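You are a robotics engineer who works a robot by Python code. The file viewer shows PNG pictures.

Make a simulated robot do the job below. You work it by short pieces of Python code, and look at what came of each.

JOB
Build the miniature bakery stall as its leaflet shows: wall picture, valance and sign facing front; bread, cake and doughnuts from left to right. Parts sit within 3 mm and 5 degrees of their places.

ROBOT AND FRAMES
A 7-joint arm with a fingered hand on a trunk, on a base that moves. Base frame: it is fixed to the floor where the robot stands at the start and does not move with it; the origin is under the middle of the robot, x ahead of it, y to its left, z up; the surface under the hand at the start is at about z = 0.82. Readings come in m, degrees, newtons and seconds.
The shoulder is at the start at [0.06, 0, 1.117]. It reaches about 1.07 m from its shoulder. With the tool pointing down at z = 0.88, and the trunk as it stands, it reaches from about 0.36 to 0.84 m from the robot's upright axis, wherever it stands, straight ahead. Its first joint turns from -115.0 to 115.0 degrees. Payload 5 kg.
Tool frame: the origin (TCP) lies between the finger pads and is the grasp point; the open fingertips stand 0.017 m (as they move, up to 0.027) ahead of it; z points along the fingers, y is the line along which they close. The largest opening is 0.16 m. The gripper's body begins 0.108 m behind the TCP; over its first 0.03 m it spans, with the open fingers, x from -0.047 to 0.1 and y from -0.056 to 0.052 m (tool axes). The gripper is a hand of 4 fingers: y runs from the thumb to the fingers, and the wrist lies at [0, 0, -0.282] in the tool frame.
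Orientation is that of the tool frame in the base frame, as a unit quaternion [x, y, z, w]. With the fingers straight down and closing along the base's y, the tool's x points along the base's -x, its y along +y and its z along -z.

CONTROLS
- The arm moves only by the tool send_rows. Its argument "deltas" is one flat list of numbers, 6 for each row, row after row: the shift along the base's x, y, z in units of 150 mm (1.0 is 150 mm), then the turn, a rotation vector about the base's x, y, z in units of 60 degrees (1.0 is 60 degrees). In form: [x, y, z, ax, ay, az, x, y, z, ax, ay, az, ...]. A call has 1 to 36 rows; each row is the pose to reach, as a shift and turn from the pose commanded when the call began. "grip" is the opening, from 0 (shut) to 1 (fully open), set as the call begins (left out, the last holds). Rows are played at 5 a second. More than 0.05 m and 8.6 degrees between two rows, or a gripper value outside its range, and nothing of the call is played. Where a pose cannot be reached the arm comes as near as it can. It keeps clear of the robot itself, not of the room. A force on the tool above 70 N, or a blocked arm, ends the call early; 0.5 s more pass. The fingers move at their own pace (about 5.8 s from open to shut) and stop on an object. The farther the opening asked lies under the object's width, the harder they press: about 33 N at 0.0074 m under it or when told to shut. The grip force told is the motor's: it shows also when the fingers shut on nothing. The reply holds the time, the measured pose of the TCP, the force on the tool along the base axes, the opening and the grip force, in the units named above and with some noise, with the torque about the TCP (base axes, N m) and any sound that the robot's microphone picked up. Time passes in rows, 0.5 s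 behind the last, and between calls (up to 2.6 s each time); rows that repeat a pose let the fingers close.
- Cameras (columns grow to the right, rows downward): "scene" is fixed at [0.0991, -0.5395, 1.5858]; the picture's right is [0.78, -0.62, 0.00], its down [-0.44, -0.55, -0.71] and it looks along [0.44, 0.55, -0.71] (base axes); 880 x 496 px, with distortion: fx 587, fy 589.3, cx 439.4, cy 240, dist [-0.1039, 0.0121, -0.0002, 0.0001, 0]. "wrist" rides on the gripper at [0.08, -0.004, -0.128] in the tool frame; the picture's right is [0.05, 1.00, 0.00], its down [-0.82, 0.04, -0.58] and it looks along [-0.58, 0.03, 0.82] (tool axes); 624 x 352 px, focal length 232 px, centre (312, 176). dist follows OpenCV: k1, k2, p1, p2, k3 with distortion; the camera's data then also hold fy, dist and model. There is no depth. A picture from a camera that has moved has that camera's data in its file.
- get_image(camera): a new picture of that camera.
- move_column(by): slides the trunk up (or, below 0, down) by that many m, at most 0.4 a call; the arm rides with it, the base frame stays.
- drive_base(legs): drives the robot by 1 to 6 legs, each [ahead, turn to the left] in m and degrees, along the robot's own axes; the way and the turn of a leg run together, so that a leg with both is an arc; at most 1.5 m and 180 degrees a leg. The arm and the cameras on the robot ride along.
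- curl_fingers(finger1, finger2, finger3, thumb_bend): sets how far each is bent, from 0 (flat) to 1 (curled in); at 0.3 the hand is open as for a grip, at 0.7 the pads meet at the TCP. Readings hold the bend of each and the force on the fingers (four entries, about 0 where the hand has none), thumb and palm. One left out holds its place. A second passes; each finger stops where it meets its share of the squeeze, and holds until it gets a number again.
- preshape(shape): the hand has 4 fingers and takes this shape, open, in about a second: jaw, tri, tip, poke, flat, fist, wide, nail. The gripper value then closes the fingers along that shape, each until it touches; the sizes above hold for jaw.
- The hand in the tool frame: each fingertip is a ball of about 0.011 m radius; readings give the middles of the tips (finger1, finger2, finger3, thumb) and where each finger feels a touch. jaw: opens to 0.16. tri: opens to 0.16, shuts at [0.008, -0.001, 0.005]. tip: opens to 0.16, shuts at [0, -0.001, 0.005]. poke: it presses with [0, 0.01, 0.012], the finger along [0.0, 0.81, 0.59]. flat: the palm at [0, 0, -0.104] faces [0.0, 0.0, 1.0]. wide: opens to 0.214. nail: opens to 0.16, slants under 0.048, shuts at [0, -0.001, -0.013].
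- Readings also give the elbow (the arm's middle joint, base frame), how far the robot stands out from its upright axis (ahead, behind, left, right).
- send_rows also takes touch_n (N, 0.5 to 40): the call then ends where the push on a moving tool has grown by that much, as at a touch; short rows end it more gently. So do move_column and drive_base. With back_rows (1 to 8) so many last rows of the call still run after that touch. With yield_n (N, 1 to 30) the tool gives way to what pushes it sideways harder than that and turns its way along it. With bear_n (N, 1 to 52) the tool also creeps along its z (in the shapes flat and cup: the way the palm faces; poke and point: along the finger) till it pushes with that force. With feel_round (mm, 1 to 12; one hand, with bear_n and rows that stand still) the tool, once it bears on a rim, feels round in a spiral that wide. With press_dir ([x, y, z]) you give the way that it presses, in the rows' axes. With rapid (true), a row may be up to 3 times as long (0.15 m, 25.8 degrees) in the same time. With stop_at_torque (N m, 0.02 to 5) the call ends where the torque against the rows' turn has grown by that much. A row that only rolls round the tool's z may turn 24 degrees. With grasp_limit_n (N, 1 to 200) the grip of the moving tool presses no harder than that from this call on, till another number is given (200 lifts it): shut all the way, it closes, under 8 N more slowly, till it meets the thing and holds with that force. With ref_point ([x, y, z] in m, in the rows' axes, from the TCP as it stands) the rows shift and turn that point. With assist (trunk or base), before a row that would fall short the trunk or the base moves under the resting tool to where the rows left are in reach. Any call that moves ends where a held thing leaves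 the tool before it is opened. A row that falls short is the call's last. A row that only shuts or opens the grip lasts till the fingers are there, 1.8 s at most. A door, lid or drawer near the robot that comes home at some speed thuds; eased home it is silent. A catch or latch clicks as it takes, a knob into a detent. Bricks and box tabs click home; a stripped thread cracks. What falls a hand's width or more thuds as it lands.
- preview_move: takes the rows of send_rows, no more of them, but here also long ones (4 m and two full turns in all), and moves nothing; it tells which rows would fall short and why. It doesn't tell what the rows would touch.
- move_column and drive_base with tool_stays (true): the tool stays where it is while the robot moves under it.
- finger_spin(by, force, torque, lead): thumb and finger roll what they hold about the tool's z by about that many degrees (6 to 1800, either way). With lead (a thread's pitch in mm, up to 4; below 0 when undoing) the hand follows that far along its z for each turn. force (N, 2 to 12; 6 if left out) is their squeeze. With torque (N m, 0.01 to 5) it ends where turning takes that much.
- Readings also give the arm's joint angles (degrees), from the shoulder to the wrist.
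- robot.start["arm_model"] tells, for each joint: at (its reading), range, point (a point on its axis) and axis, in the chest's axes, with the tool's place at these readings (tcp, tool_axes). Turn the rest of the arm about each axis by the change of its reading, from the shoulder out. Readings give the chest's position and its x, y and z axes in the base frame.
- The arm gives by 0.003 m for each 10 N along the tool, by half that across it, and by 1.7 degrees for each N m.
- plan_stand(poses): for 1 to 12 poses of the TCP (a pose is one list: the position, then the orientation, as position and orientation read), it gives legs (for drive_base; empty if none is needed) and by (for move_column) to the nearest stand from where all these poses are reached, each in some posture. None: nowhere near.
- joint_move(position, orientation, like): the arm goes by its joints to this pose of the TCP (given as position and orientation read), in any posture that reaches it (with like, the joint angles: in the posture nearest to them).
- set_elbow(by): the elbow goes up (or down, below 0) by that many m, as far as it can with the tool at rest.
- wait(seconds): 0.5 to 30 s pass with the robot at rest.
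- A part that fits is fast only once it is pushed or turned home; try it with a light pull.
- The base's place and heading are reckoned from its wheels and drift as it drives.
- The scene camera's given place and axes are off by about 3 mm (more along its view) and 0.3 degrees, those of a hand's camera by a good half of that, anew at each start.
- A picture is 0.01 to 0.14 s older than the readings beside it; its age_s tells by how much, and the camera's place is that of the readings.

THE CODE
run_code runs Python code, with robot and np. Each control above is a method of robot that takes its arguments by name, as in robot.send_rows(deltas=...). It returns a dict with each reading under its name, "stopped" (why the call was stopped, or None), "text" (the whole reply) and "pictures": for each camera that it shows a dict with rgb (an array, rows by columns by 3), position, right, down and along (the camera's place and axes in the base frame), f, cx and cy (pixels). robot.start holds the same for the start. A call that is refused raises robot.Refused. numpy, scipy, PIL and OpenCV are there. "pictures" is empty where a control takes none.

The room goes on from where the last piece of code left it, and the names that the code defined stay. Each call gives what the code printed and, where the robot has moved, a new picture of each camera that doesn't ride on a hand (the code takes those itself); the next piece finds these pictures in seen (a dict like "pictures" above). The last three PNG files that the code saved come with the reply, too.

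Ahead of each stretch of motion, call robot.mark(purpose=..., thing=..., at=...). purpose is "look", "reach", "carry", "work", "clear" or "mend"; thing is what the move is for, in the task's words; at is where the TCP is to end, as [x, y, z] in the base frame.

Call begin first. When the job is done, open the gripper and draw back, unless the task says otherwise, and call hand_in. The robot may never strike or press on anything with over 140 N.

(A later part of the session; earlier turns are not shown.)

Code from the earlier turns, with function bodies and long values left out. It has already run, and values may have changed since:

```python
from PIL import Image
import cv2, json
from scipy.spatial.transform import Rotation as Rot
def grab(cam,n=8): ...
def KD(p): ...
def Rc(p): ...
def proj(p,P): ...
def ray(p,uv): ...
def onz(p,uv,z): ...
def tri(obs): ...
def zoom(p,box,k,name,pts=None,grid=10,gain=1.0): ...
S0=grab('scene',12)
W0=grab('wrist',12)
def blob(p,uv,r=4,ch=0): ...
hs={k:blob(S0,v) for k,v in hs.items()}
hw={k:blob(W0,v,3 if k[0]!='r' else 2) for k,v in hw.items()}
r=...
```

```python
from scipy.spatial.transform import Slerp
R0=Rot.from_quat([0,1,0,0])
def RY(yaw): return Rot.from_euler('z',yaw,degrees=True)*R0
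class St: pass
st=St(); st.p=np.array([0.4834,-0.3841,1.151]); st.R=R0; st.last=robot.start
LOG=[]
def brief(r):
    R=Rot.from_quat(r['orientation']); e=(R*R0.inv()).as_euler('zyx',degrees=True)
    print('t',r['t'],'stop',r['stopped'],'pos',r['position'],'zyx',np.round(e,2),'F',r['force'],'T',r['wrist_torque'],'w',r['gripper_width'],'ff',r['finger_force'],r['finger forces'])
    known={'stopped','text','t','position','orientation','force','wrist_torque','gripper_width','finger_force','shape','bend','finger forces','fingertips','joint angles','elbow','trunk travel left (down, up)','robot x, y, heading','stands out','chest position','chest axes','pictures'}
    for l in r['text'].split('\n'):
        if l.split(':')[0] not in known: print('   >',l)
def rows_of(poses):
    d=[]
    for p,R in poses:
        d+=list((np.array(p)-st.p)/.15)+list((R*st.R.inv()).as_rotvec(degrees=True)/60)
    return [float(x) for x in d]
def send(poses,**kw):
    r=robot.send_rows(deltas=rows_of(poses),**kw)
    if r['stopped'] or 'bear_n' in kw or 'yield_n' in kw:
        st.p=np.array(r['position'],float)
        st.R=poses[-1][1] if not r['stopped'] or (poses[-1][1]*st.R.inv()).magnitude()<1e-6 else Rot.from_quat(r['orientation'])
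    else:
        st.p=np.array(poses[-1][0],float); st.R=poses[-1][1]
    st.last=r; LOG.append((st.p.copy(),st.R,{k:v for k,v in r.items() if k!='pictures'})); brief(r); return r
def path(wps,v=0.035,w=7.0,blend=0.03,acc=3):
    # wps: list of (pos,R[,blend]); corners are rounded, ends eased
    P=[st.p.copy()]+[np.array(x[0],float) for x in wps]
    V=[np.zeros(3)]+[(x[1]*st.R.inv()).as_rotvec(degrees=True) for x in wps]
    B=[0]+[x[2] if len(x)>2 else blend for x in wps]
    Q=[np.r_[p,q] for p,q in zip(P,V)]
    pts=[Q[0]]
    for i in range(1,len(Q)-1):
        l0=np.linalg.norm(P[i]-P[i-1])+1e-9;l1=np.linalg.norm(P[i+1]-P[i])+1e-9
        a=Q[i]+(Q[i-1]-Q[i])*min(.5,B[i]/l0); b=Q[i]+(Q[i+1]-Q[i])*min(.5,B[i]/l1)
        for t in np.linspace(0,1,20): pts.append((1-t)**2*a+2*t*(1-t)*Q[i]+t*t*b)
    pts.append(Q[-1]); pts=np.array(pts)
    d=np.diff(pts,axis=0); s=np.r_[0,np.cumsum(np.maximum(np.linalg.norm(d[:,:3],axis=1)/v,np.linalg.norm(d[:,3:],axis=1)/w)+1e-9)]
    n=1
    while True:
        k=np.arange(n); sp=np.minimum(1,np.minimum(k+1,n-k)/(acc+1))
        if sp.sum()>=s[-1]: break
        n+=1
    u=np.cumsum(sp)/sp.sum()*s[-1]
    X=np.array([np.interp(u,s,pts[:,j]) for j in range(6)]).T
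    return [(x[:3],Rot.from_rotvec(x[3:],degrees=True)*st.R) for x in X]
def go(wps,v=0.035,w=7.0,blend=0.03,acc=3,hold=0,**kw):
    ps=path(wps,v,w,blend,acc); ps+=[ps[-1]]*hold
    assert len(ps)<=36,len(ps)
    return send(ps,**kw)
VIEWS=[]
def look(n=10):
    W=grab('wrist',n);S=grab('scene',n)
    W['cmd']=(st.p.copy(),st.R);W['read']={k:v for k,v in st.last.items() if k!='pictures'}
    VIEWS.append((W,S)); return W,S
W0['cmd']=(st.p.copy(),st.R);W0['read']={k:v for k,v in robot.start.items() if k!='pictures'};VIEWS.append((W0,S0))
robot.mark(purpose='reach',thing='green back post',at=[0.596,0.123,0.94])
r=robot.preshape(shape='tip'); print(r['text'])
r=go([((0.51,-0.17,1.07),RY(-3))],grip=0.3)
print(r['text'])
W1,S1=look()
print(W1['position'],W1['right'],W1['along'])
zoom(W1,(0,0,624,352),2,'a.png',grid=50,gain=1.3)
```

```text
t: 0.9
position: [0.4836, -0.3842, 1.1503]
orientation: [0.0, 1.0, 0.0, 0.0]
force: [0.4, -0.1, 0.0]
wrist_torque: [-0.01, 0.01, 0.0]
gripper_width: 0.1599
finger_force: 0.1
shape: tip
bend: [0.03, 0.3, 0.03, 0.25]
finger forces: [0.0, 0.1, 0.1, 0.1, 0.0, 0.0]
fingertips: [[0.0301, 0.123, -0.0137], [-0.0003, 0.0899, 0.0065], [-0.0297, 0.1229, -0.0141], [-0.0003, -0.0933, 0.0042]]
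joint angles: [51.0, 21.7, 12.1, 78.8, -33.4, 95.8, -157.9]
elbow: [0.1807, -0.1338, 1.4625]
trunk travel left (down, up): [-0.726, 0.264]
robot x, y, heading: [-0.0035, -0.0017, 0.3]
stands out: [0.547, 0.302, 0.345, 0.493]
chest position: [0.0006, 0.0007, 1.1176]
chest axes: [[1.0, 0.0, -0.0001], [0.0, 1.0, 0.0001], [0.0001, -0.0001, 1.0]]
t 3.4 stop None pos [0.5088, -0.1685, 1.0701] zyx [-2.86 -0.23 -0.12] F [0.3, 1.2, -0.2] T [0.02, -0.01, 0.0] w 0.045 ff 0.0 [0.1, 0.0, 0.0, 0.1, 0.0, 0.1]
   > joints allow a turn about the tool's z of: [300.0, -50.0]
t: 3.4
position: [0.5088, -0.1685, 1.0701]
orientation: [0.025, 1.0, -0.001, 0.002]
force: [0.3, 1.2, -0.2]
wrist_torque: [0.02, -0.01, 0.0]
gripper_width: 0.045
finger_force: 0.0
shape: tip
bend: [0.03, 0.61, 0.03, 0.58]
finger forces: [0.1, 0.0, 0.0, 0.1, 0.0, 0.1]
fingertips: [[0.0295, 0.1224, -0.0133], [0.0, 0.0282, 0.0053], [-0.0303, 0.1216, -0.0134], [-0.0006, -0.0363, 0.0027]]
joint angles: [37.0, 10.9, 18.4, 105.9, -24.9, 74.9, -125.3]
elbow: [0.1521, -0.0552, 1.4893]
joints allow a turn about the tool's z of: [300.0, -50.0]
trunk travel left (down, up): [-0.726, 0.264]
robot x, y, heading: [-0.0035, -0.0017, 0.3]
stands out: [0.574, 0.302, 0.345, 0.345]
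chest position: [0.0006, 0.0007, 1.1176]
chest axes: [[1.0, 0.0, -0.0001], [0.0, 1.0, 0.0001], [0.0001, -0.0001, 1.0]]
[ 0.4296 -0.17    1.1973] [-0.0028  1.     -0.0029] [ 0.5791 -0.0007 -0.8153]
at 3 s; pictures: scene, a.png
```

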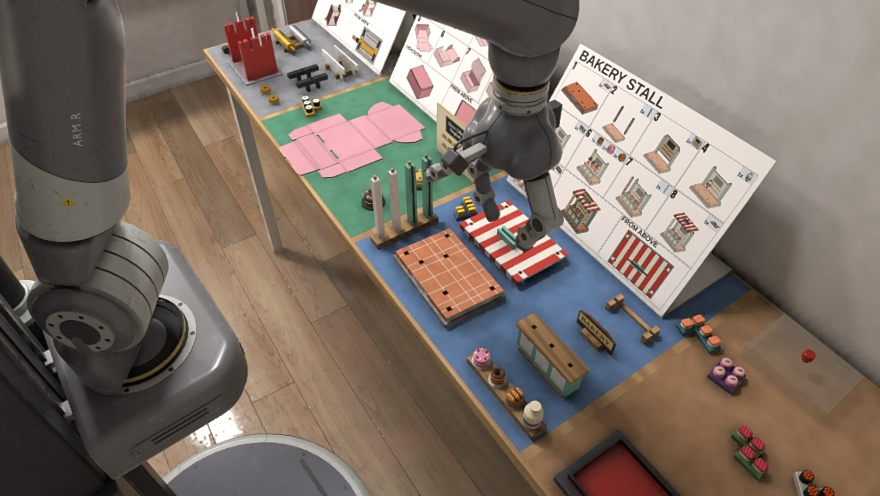

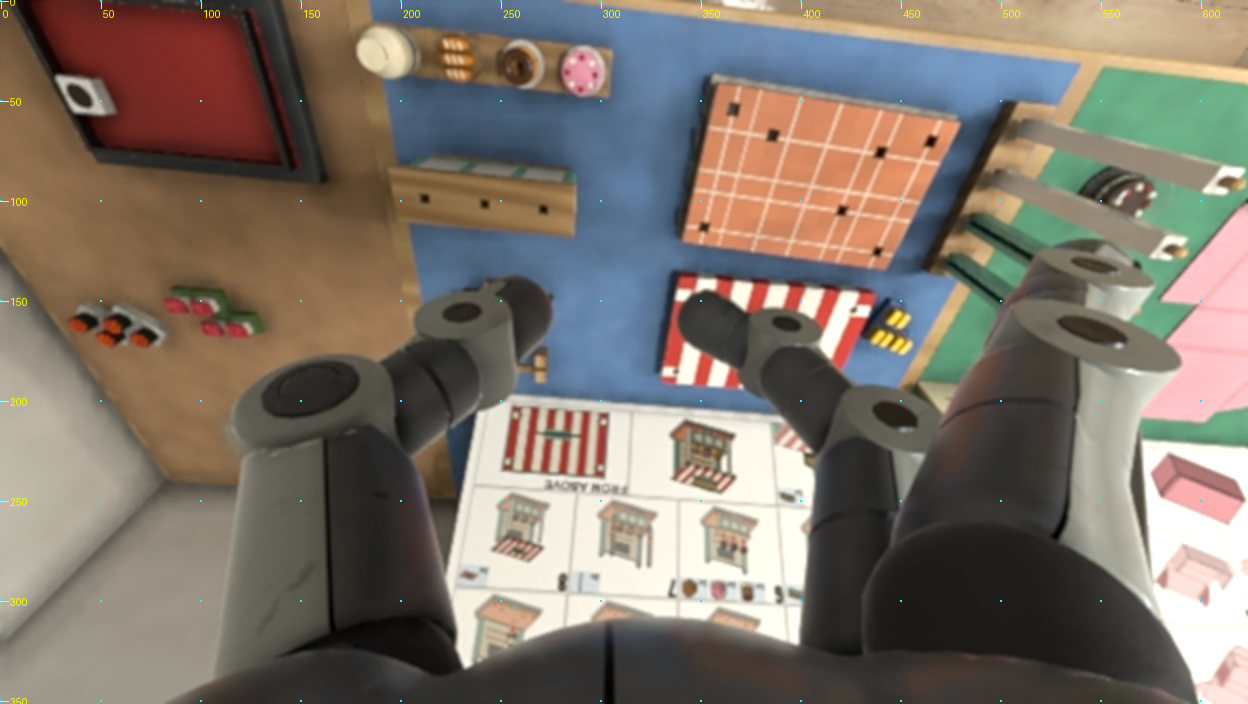

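```python
def undist_pts(p,uv):
    K,D=KD(p); return cv2.undistortPoints(np.array(uv,float).reshape(-1,1,2),K,D).reshape(-1,2)
def rectify(p,corners,w,h):
    H=cv2.getPerspectiveTransform(np.float32([[0,0],[w,0],[w,h],[0,h]]),np.float32(undist_pts(p,corners)))
    g=np.stack(np.meshgrid(np.arange(w),np.arange(h)),-1).reshape(-1,1,2).astype(np.float32)
    xy=cv2.perspectiveTransform(g,H).reshape(-1,2); K,D=KD(p)
    r2=(xy**2).sum(1); k=1+D[0]*r2+D[1]*r2**2
    uv=xy*k[:,None]*[K[0,0],K[1,1]]+[K[0,2],K[1,2]]
    m=uv.reshape(h,w,2).astype(np.float32)
    return cv2.remap(p['rgb'],m[...,0],m[...,1],cv2.INTER_LANCZOS4)
LC=[(580.5,43.5),(775.5,161),(661.5,316.5),(506.5,180.5)]
Image.fromarray(rectify(S1,LC,1600,1200)).save('a.png')
zoom(W1,(220,195,420,330),7,None,grid=0).rotate(180).save('b.png')
zoom(W1,(320,25,624,205),5,'c.png',gain=1.2)
h1={'FL':(465,70),'FR':(366.5,54),'BL':(438.5,125),'BR':(352,113),'CL':(440,76),'CR':(386,67),'M':(420.5,105),'c1':(271.5,104.5),'c2':(242,101.5),'c3':(212,99),'rFL':(427,154.5),'rBR':(337.5,185.5)}
h1={k:blob(W1,v,4 if k[0]!='r' else 2) for k,v in h1.items()}
for k in h1:
    ob=[(W1,h1[k])]+([(S0,hs[k])] if k in hs else [])+([(W0,hw[k])] if k in hw else [])
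    if len(ob)>1: print(k,*tri(ob), tri([ob[0],ob[-1]])[0])
```

```text
FL [0.4983 0.0516 0.8373] [array([ 2.22, -0.17]), array([1.4, 0.8]), array([ 0.17, -0.52])] [0.4971 0.0433 0.846 ]
FR [ 0.4769 -0.0947  0.8423] [array([ 1.44, -0.59]), array([2.  , 0.81]), array([ 1.01, -0.57])] [ 0.4776 -0.0968  0.8435]
BL [0.5818 0.0397 0.8376] [array([ 1.97, -0.25]), array([1.81, 0.86]), array([ 0.48, -0.42])] [0.5799 0.0332 0.8438]
BR [ 0.5547 -0.109   0.8518] [array([ 0.85, -1.36]), array([ 1.38, -0.35])] [ 0.5547 -0.109   0.8518]
CL [0.5053 0.017  0.8387] [array([ 2.06, -0.27]), array([1.64, 0.86]), array([ 0.45, -0.53])] [0.5045 0.011  0.8449]
CR [ 0.4932 -0.0647  0.8423] [array([ 1.59, -0.54]), array([1.95, 0.8 ]), array([ 0.87, -0.55])] [ 0.4936 -0.0674  0.8445]
M [ 0.5471 -0.0001  0.8403] [array([ 1.89, -0.33]), array([1.94, 0.84]), array([ 0.66, -0.54])] [ 0.5464 -0.0051  0.8451]
c1 [ 0.5317 -0.2248  0.8857] [array([ 0.53, -0.52]), array([2.3 , 0.59]), array([ 1.51, -0.62])] [ 0.5335 -0.2261  0.8831]
c2 [ 0.5281 -0.2641  0.8854] [array([ 0.3 , -0.61]), array([2.23, 0.62]), array([ 1.54, -0.46])] [ 0.53   -0.2656  0.8823]
c3 [ 0.5248 -0.3036  0.8855] [array([ 0.11, -0.63]), array([2.28, 0.61]), array([ 1.6 , -0.45])] [ 0.5267 -0.3055  0.882 ]
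rFL [0.6188 0.0181 0.8659] [array([ 1.06, -1.17]), array([ 1.33, -0.24])] [0.6188 0.0181 0.8659]
at 3 s; pictures: a.png, b.png, c.png
```

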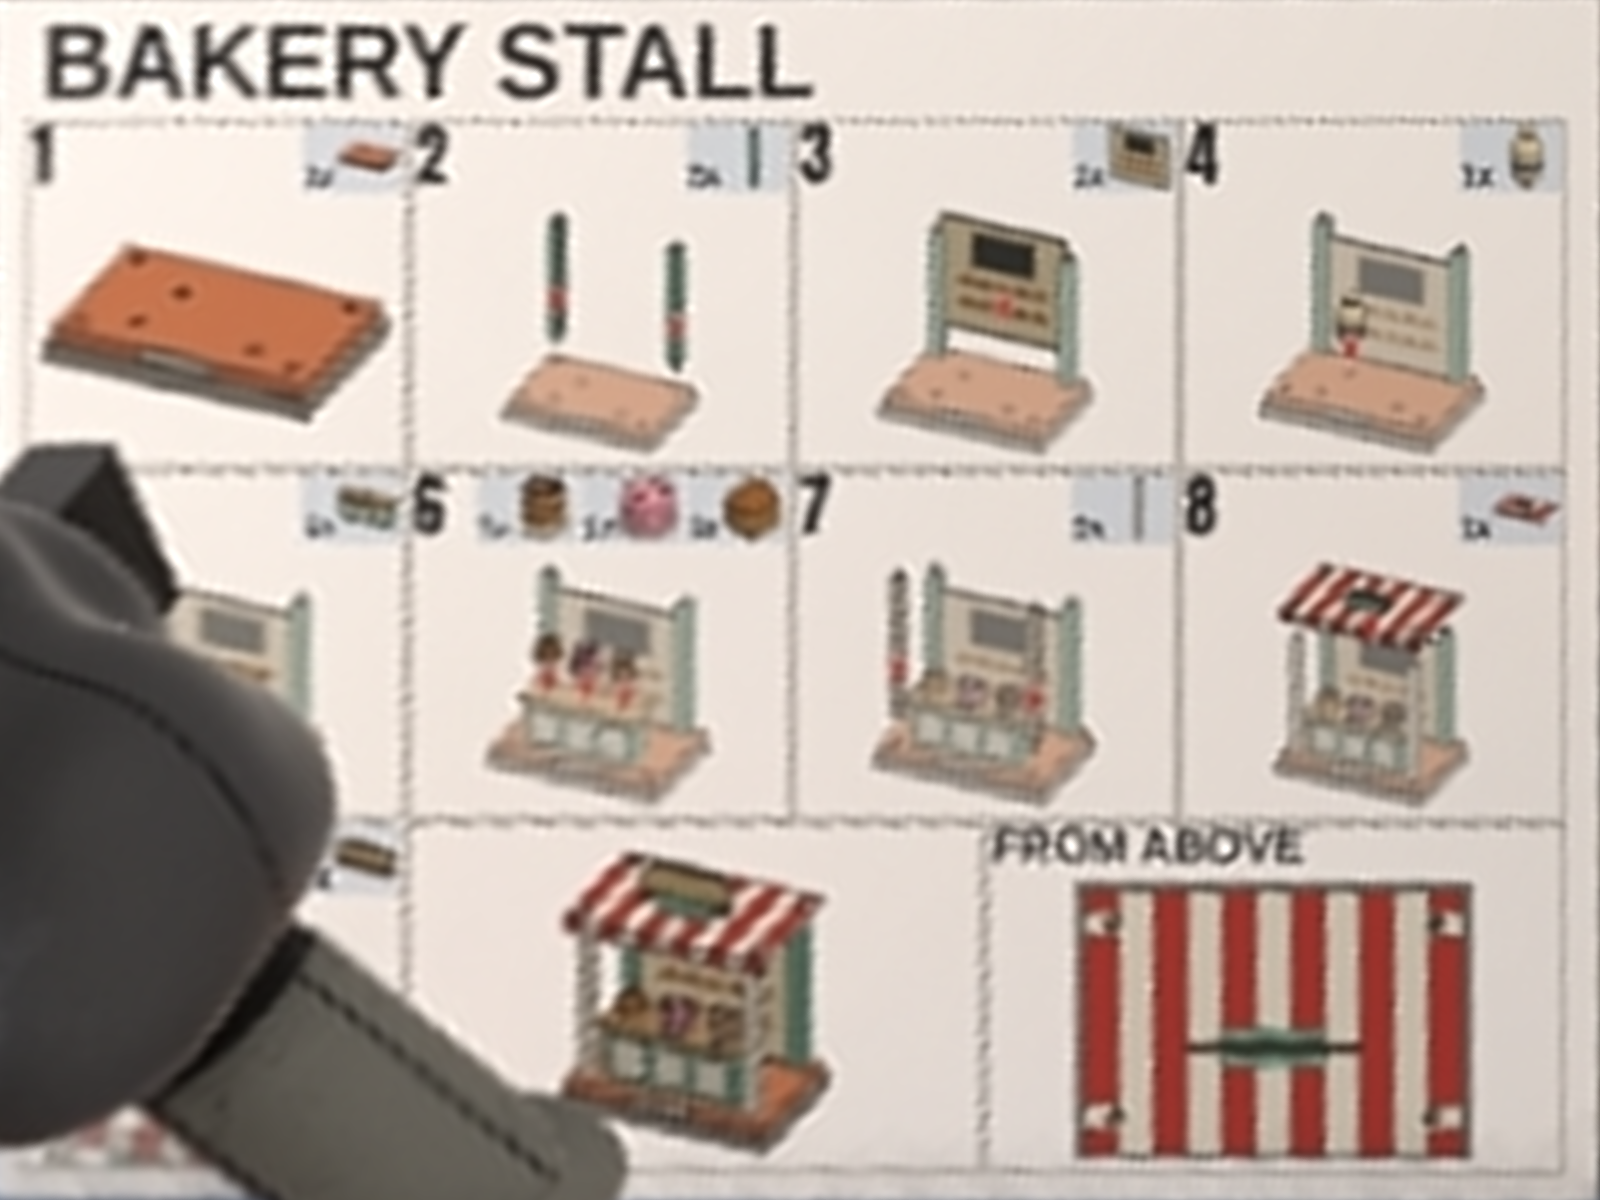

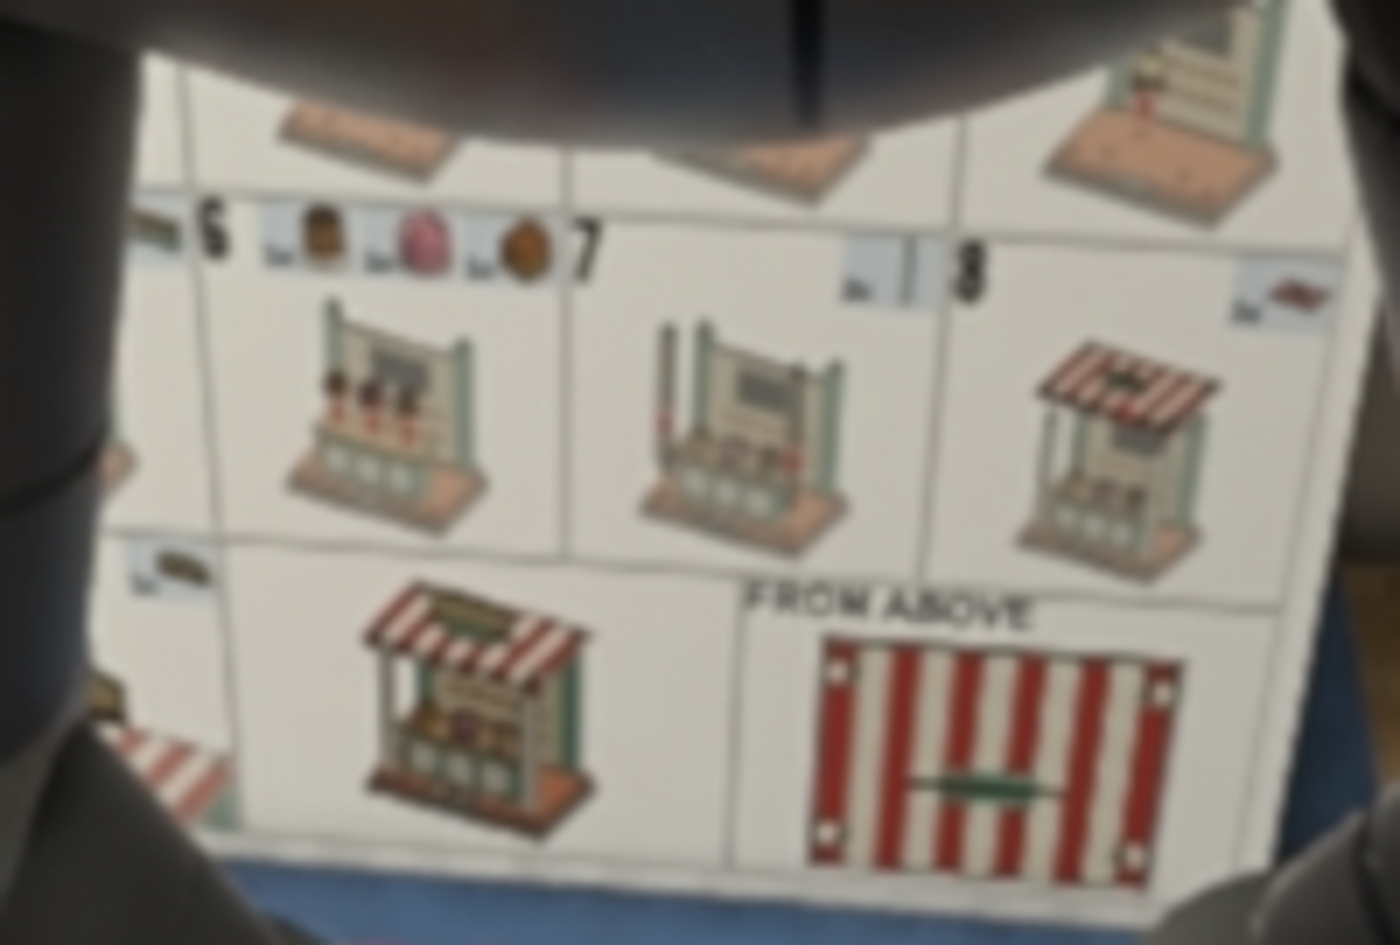

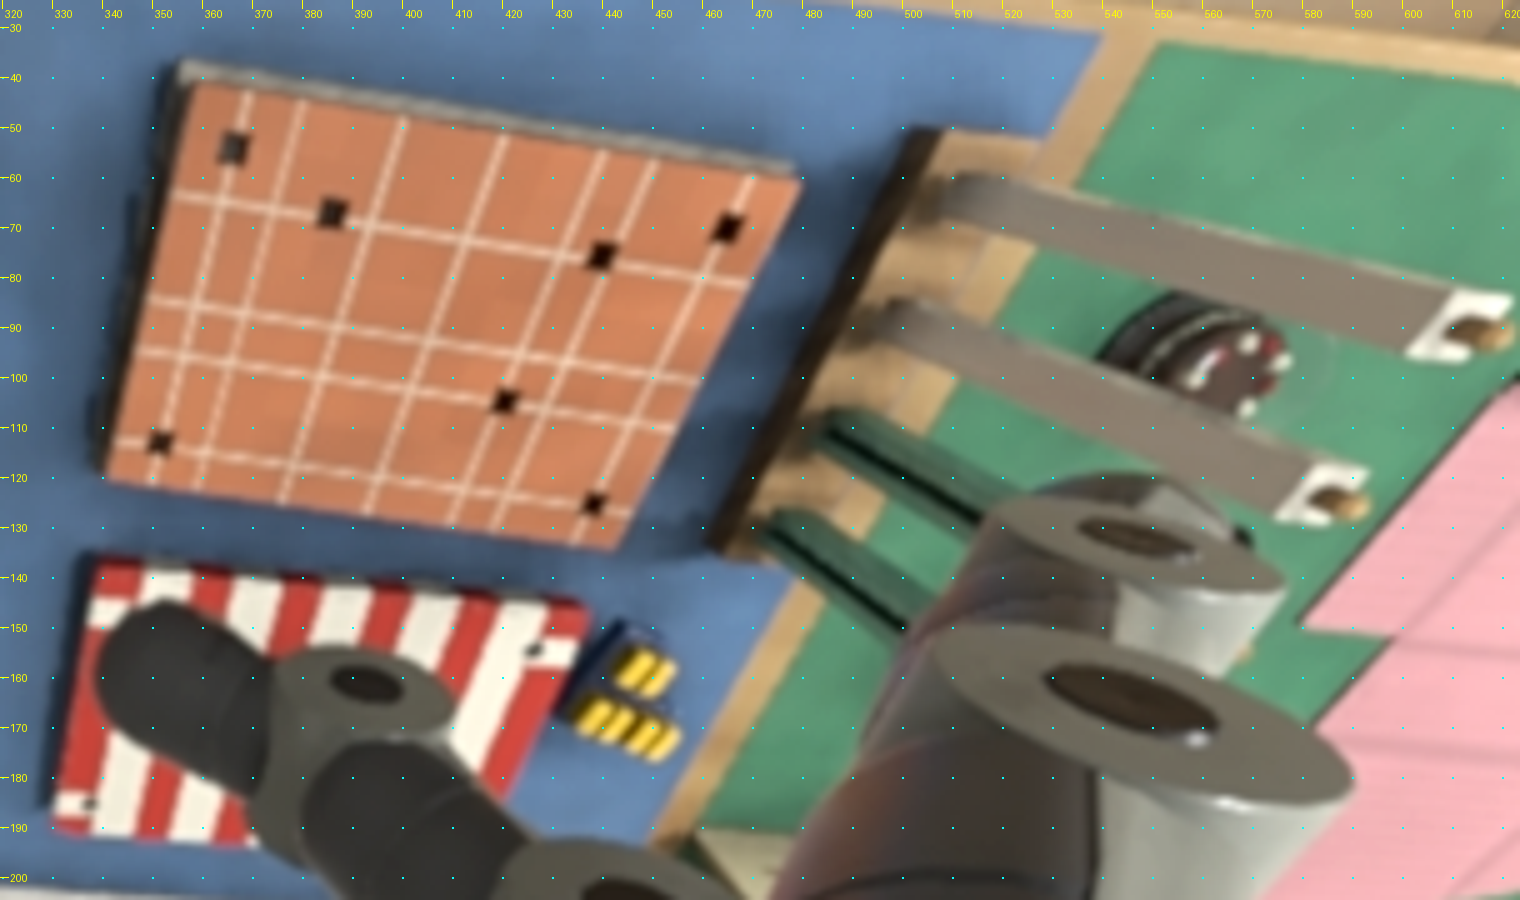

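```python
r=go([((0.555,0.02,1.03),RY(-6))],grip=0.3)
W2,S2=look()
print(W2['position'],W2['right'],W2['along'])
zoom(W2,(0,0,624,352),2,'a.png',grid=50,gain=1.2)
zoom(W2,(330,0,560,240),6,'b.png',gain=1.2)
zoom(W2,(170,0,400,200),6,'c.png',gain=1.2)
```

```text
t 5.6 stop None pos [0.5539, 0.0208, 1.0299] zyx [-6.07 -0.11 -0.01] F [0.5, 1.1, -0.3] T [-0.03, 0.0, 0.0] w 0.0485 ff 0.1 [0.0, 0.0, 0.0, 0.1, 0.0, 0.0]
   > joints allow a turn about the tool's z of: [280.0, -100.0]
[0.4752 0.0242 1.1582] [ 0.0568  0.9984 -0.001 ] [ 0.5788 -0.0338 -0.8148]
at 6 s; pictures: scene, a.png, b.png, c.png
```

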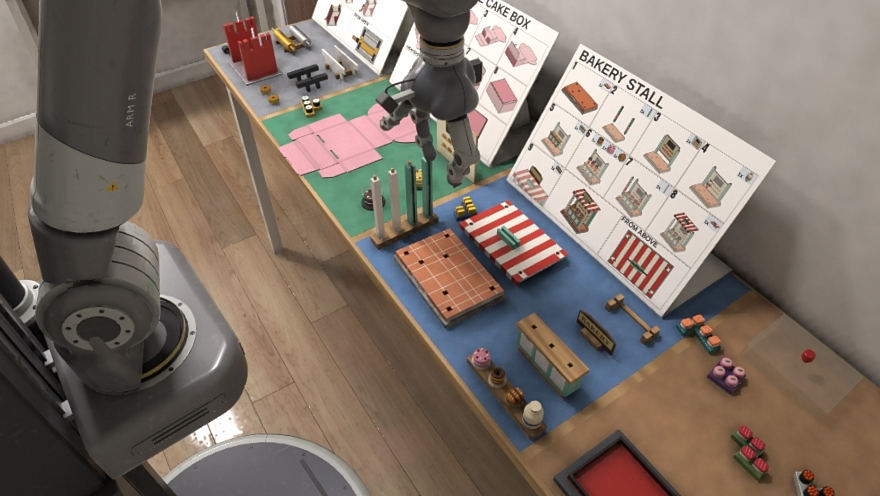

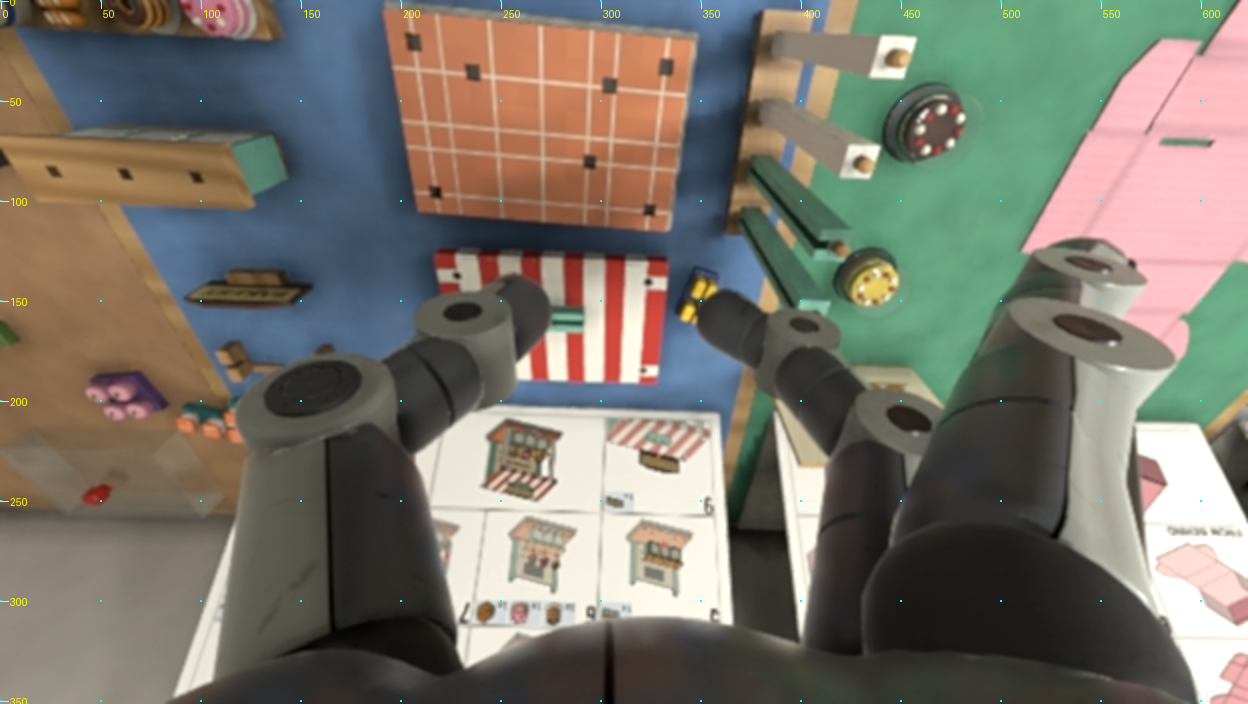

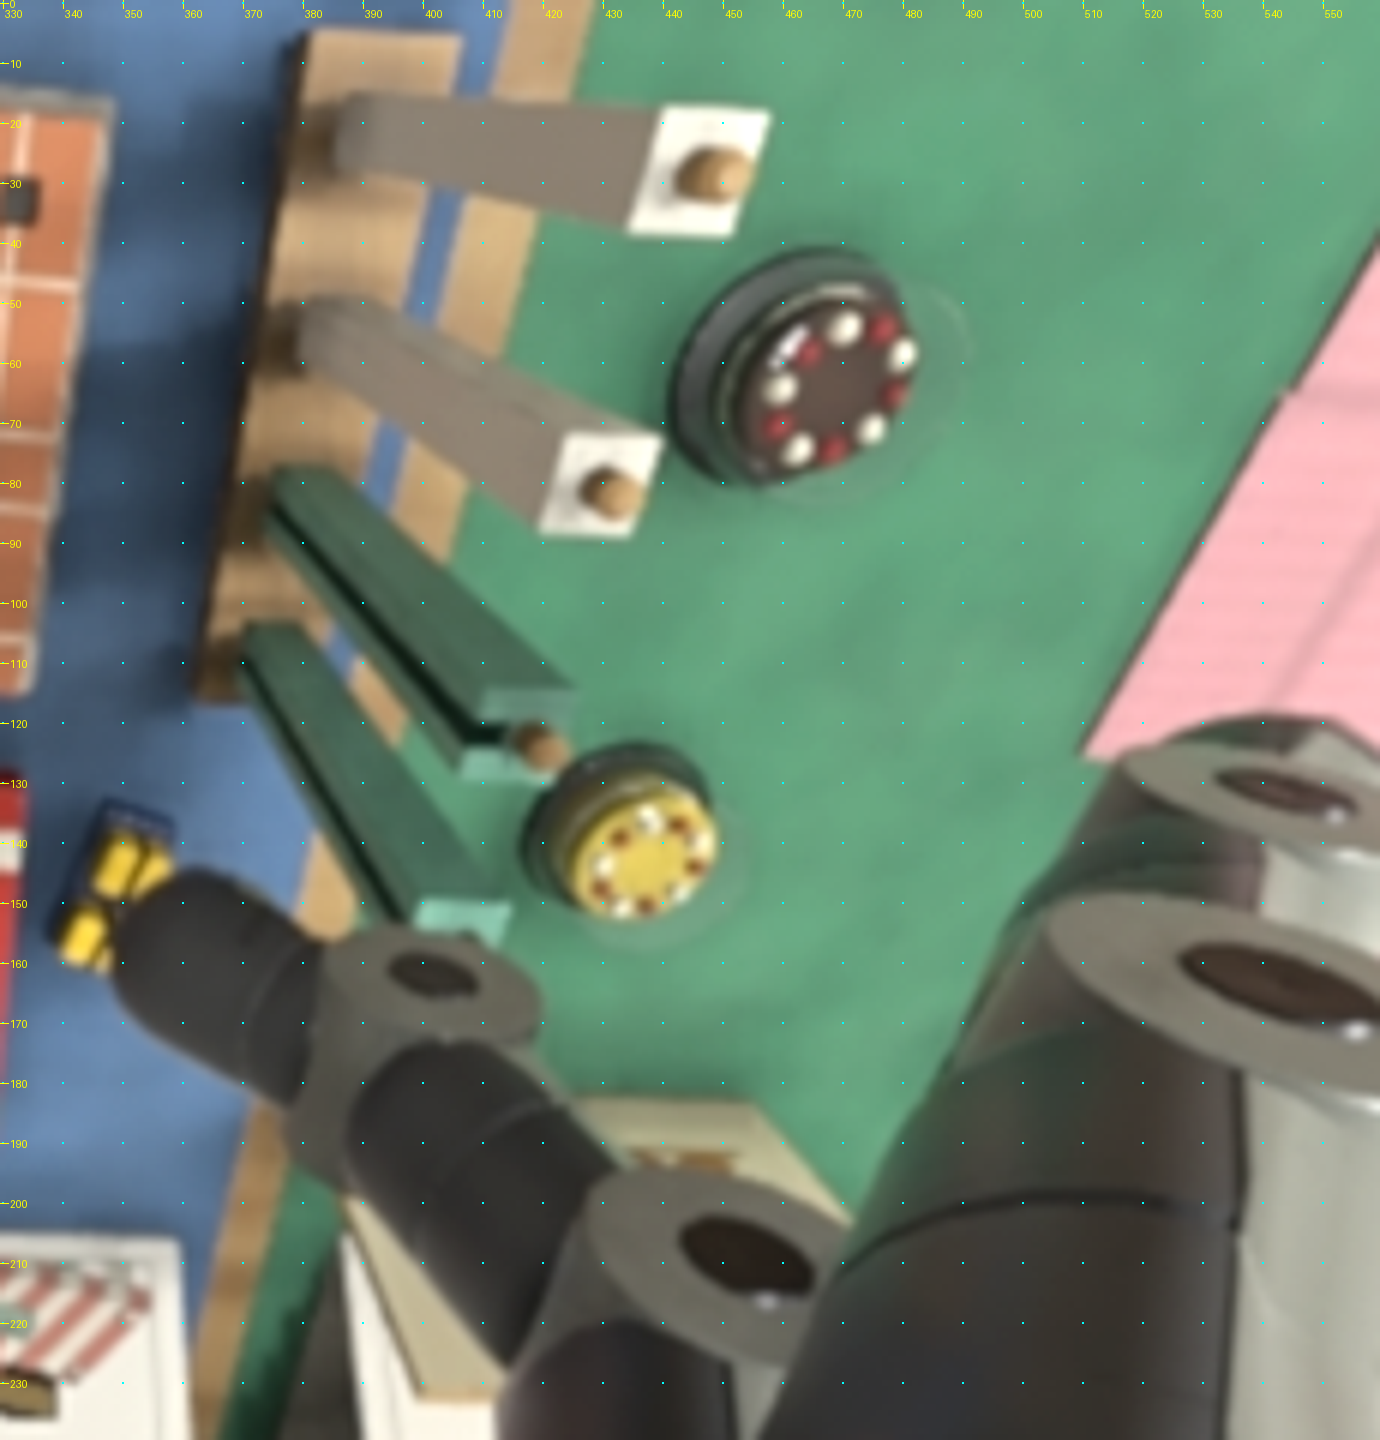

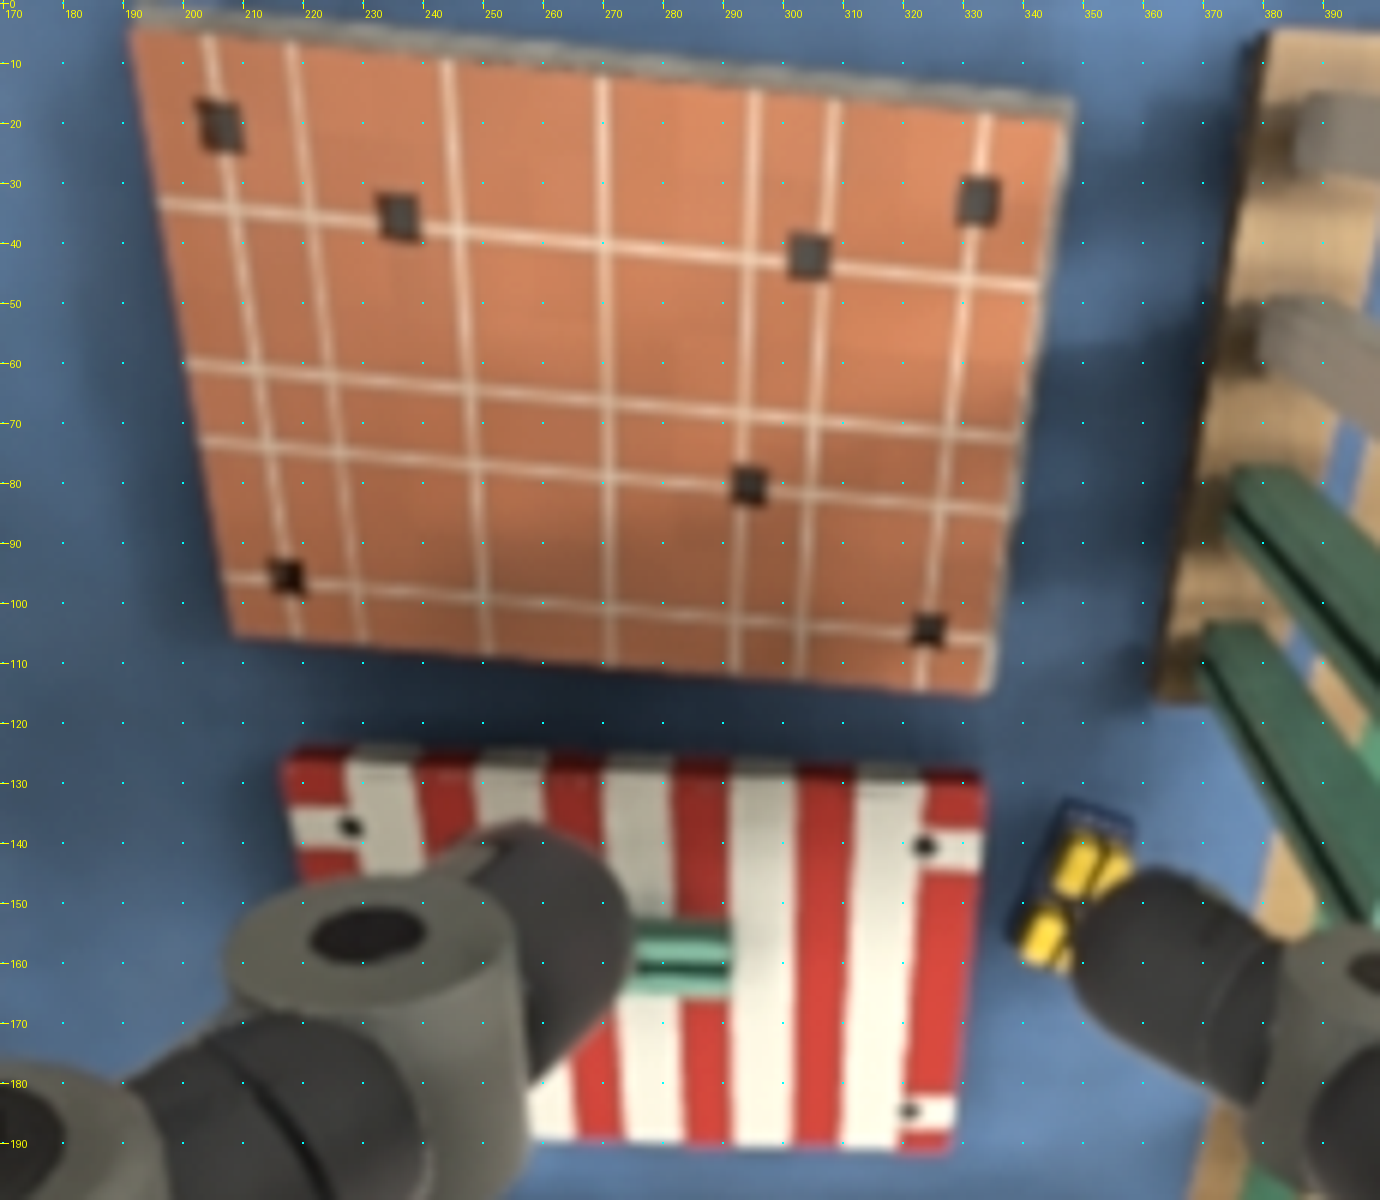

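```python
from scipy.optimize import least_squares
from scipy import ndimage as ndi
def ortho(p,c,yaw,z,hx,hy,res=0.00025):
    # picture: up = +x(local), right = -y(local)
    a=np.arange(hx,-hx,-res);b=np.arange(hy,-hy,-res);A,B=np.meshgrid(a,b,indexing='ij')
    cs,sn=np.cos(np.radians(yaw)),np.sin(np.radians(yaw))
    P=np.stack([c[0]+cs*A-sn*B,c[1]+sn*A+cs*B,np.full_like(A,z)],-1)
    uv=fproj(p,P.reshape(-1,3)).reshape(A.shape+(2,)).astype(np.float32)
    im=cv2.remap(p['f32'],uv[...,0],uv[...,1],cv2.INTER_CUBIC)
    def back(col,row):
        aa=hx-row*res;bb=hy-col*res
        return np.array([c[0]+cs*aa-sn*bb,c[1]+sn*aa+cs*bb,z])
    return im,back
def fproj(p,P):
    P=np.atleast_2d(np.array(P,float));K,D=KD(p)
    Q=(P-p['position'])@Rc(p).T; x=Q[:,0]/Q[:,2];y=Q[:,1]/Q[:,2];r2=x*x+y*y;k=1+D[0]*r2+D[1]*r2*r2
    return np.c_[(x*k+2*D[2]*x*y+D[3]*(r2+2*x*x))*K[0,0]+K[0,2],(y*k+D[2]*(r2+2*y*y)+2*D[3]*x*y)*K[1,1]+K[1,2]]
proj=fproj
ims=[ortho(p,(0.528,-0.03),-10,0.84,0.07,0.1,0.0003)[0] for p in (S2,W0,W1,W2)]
Image.fromarray(np.clip(np.vstack([np.hstack(ims[:2]),np.hstack(ims[2:])])*1.1,0,255).astype(np.uint8)).save('a.png')
Image.fromarray(rectify(S2,LC,1600,1200)).save('b.png')
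zoom(S2,(450,190,580,295),10,'c.png')
```

```text
at 6 s; pictures: a.png, b.png, c.png
```

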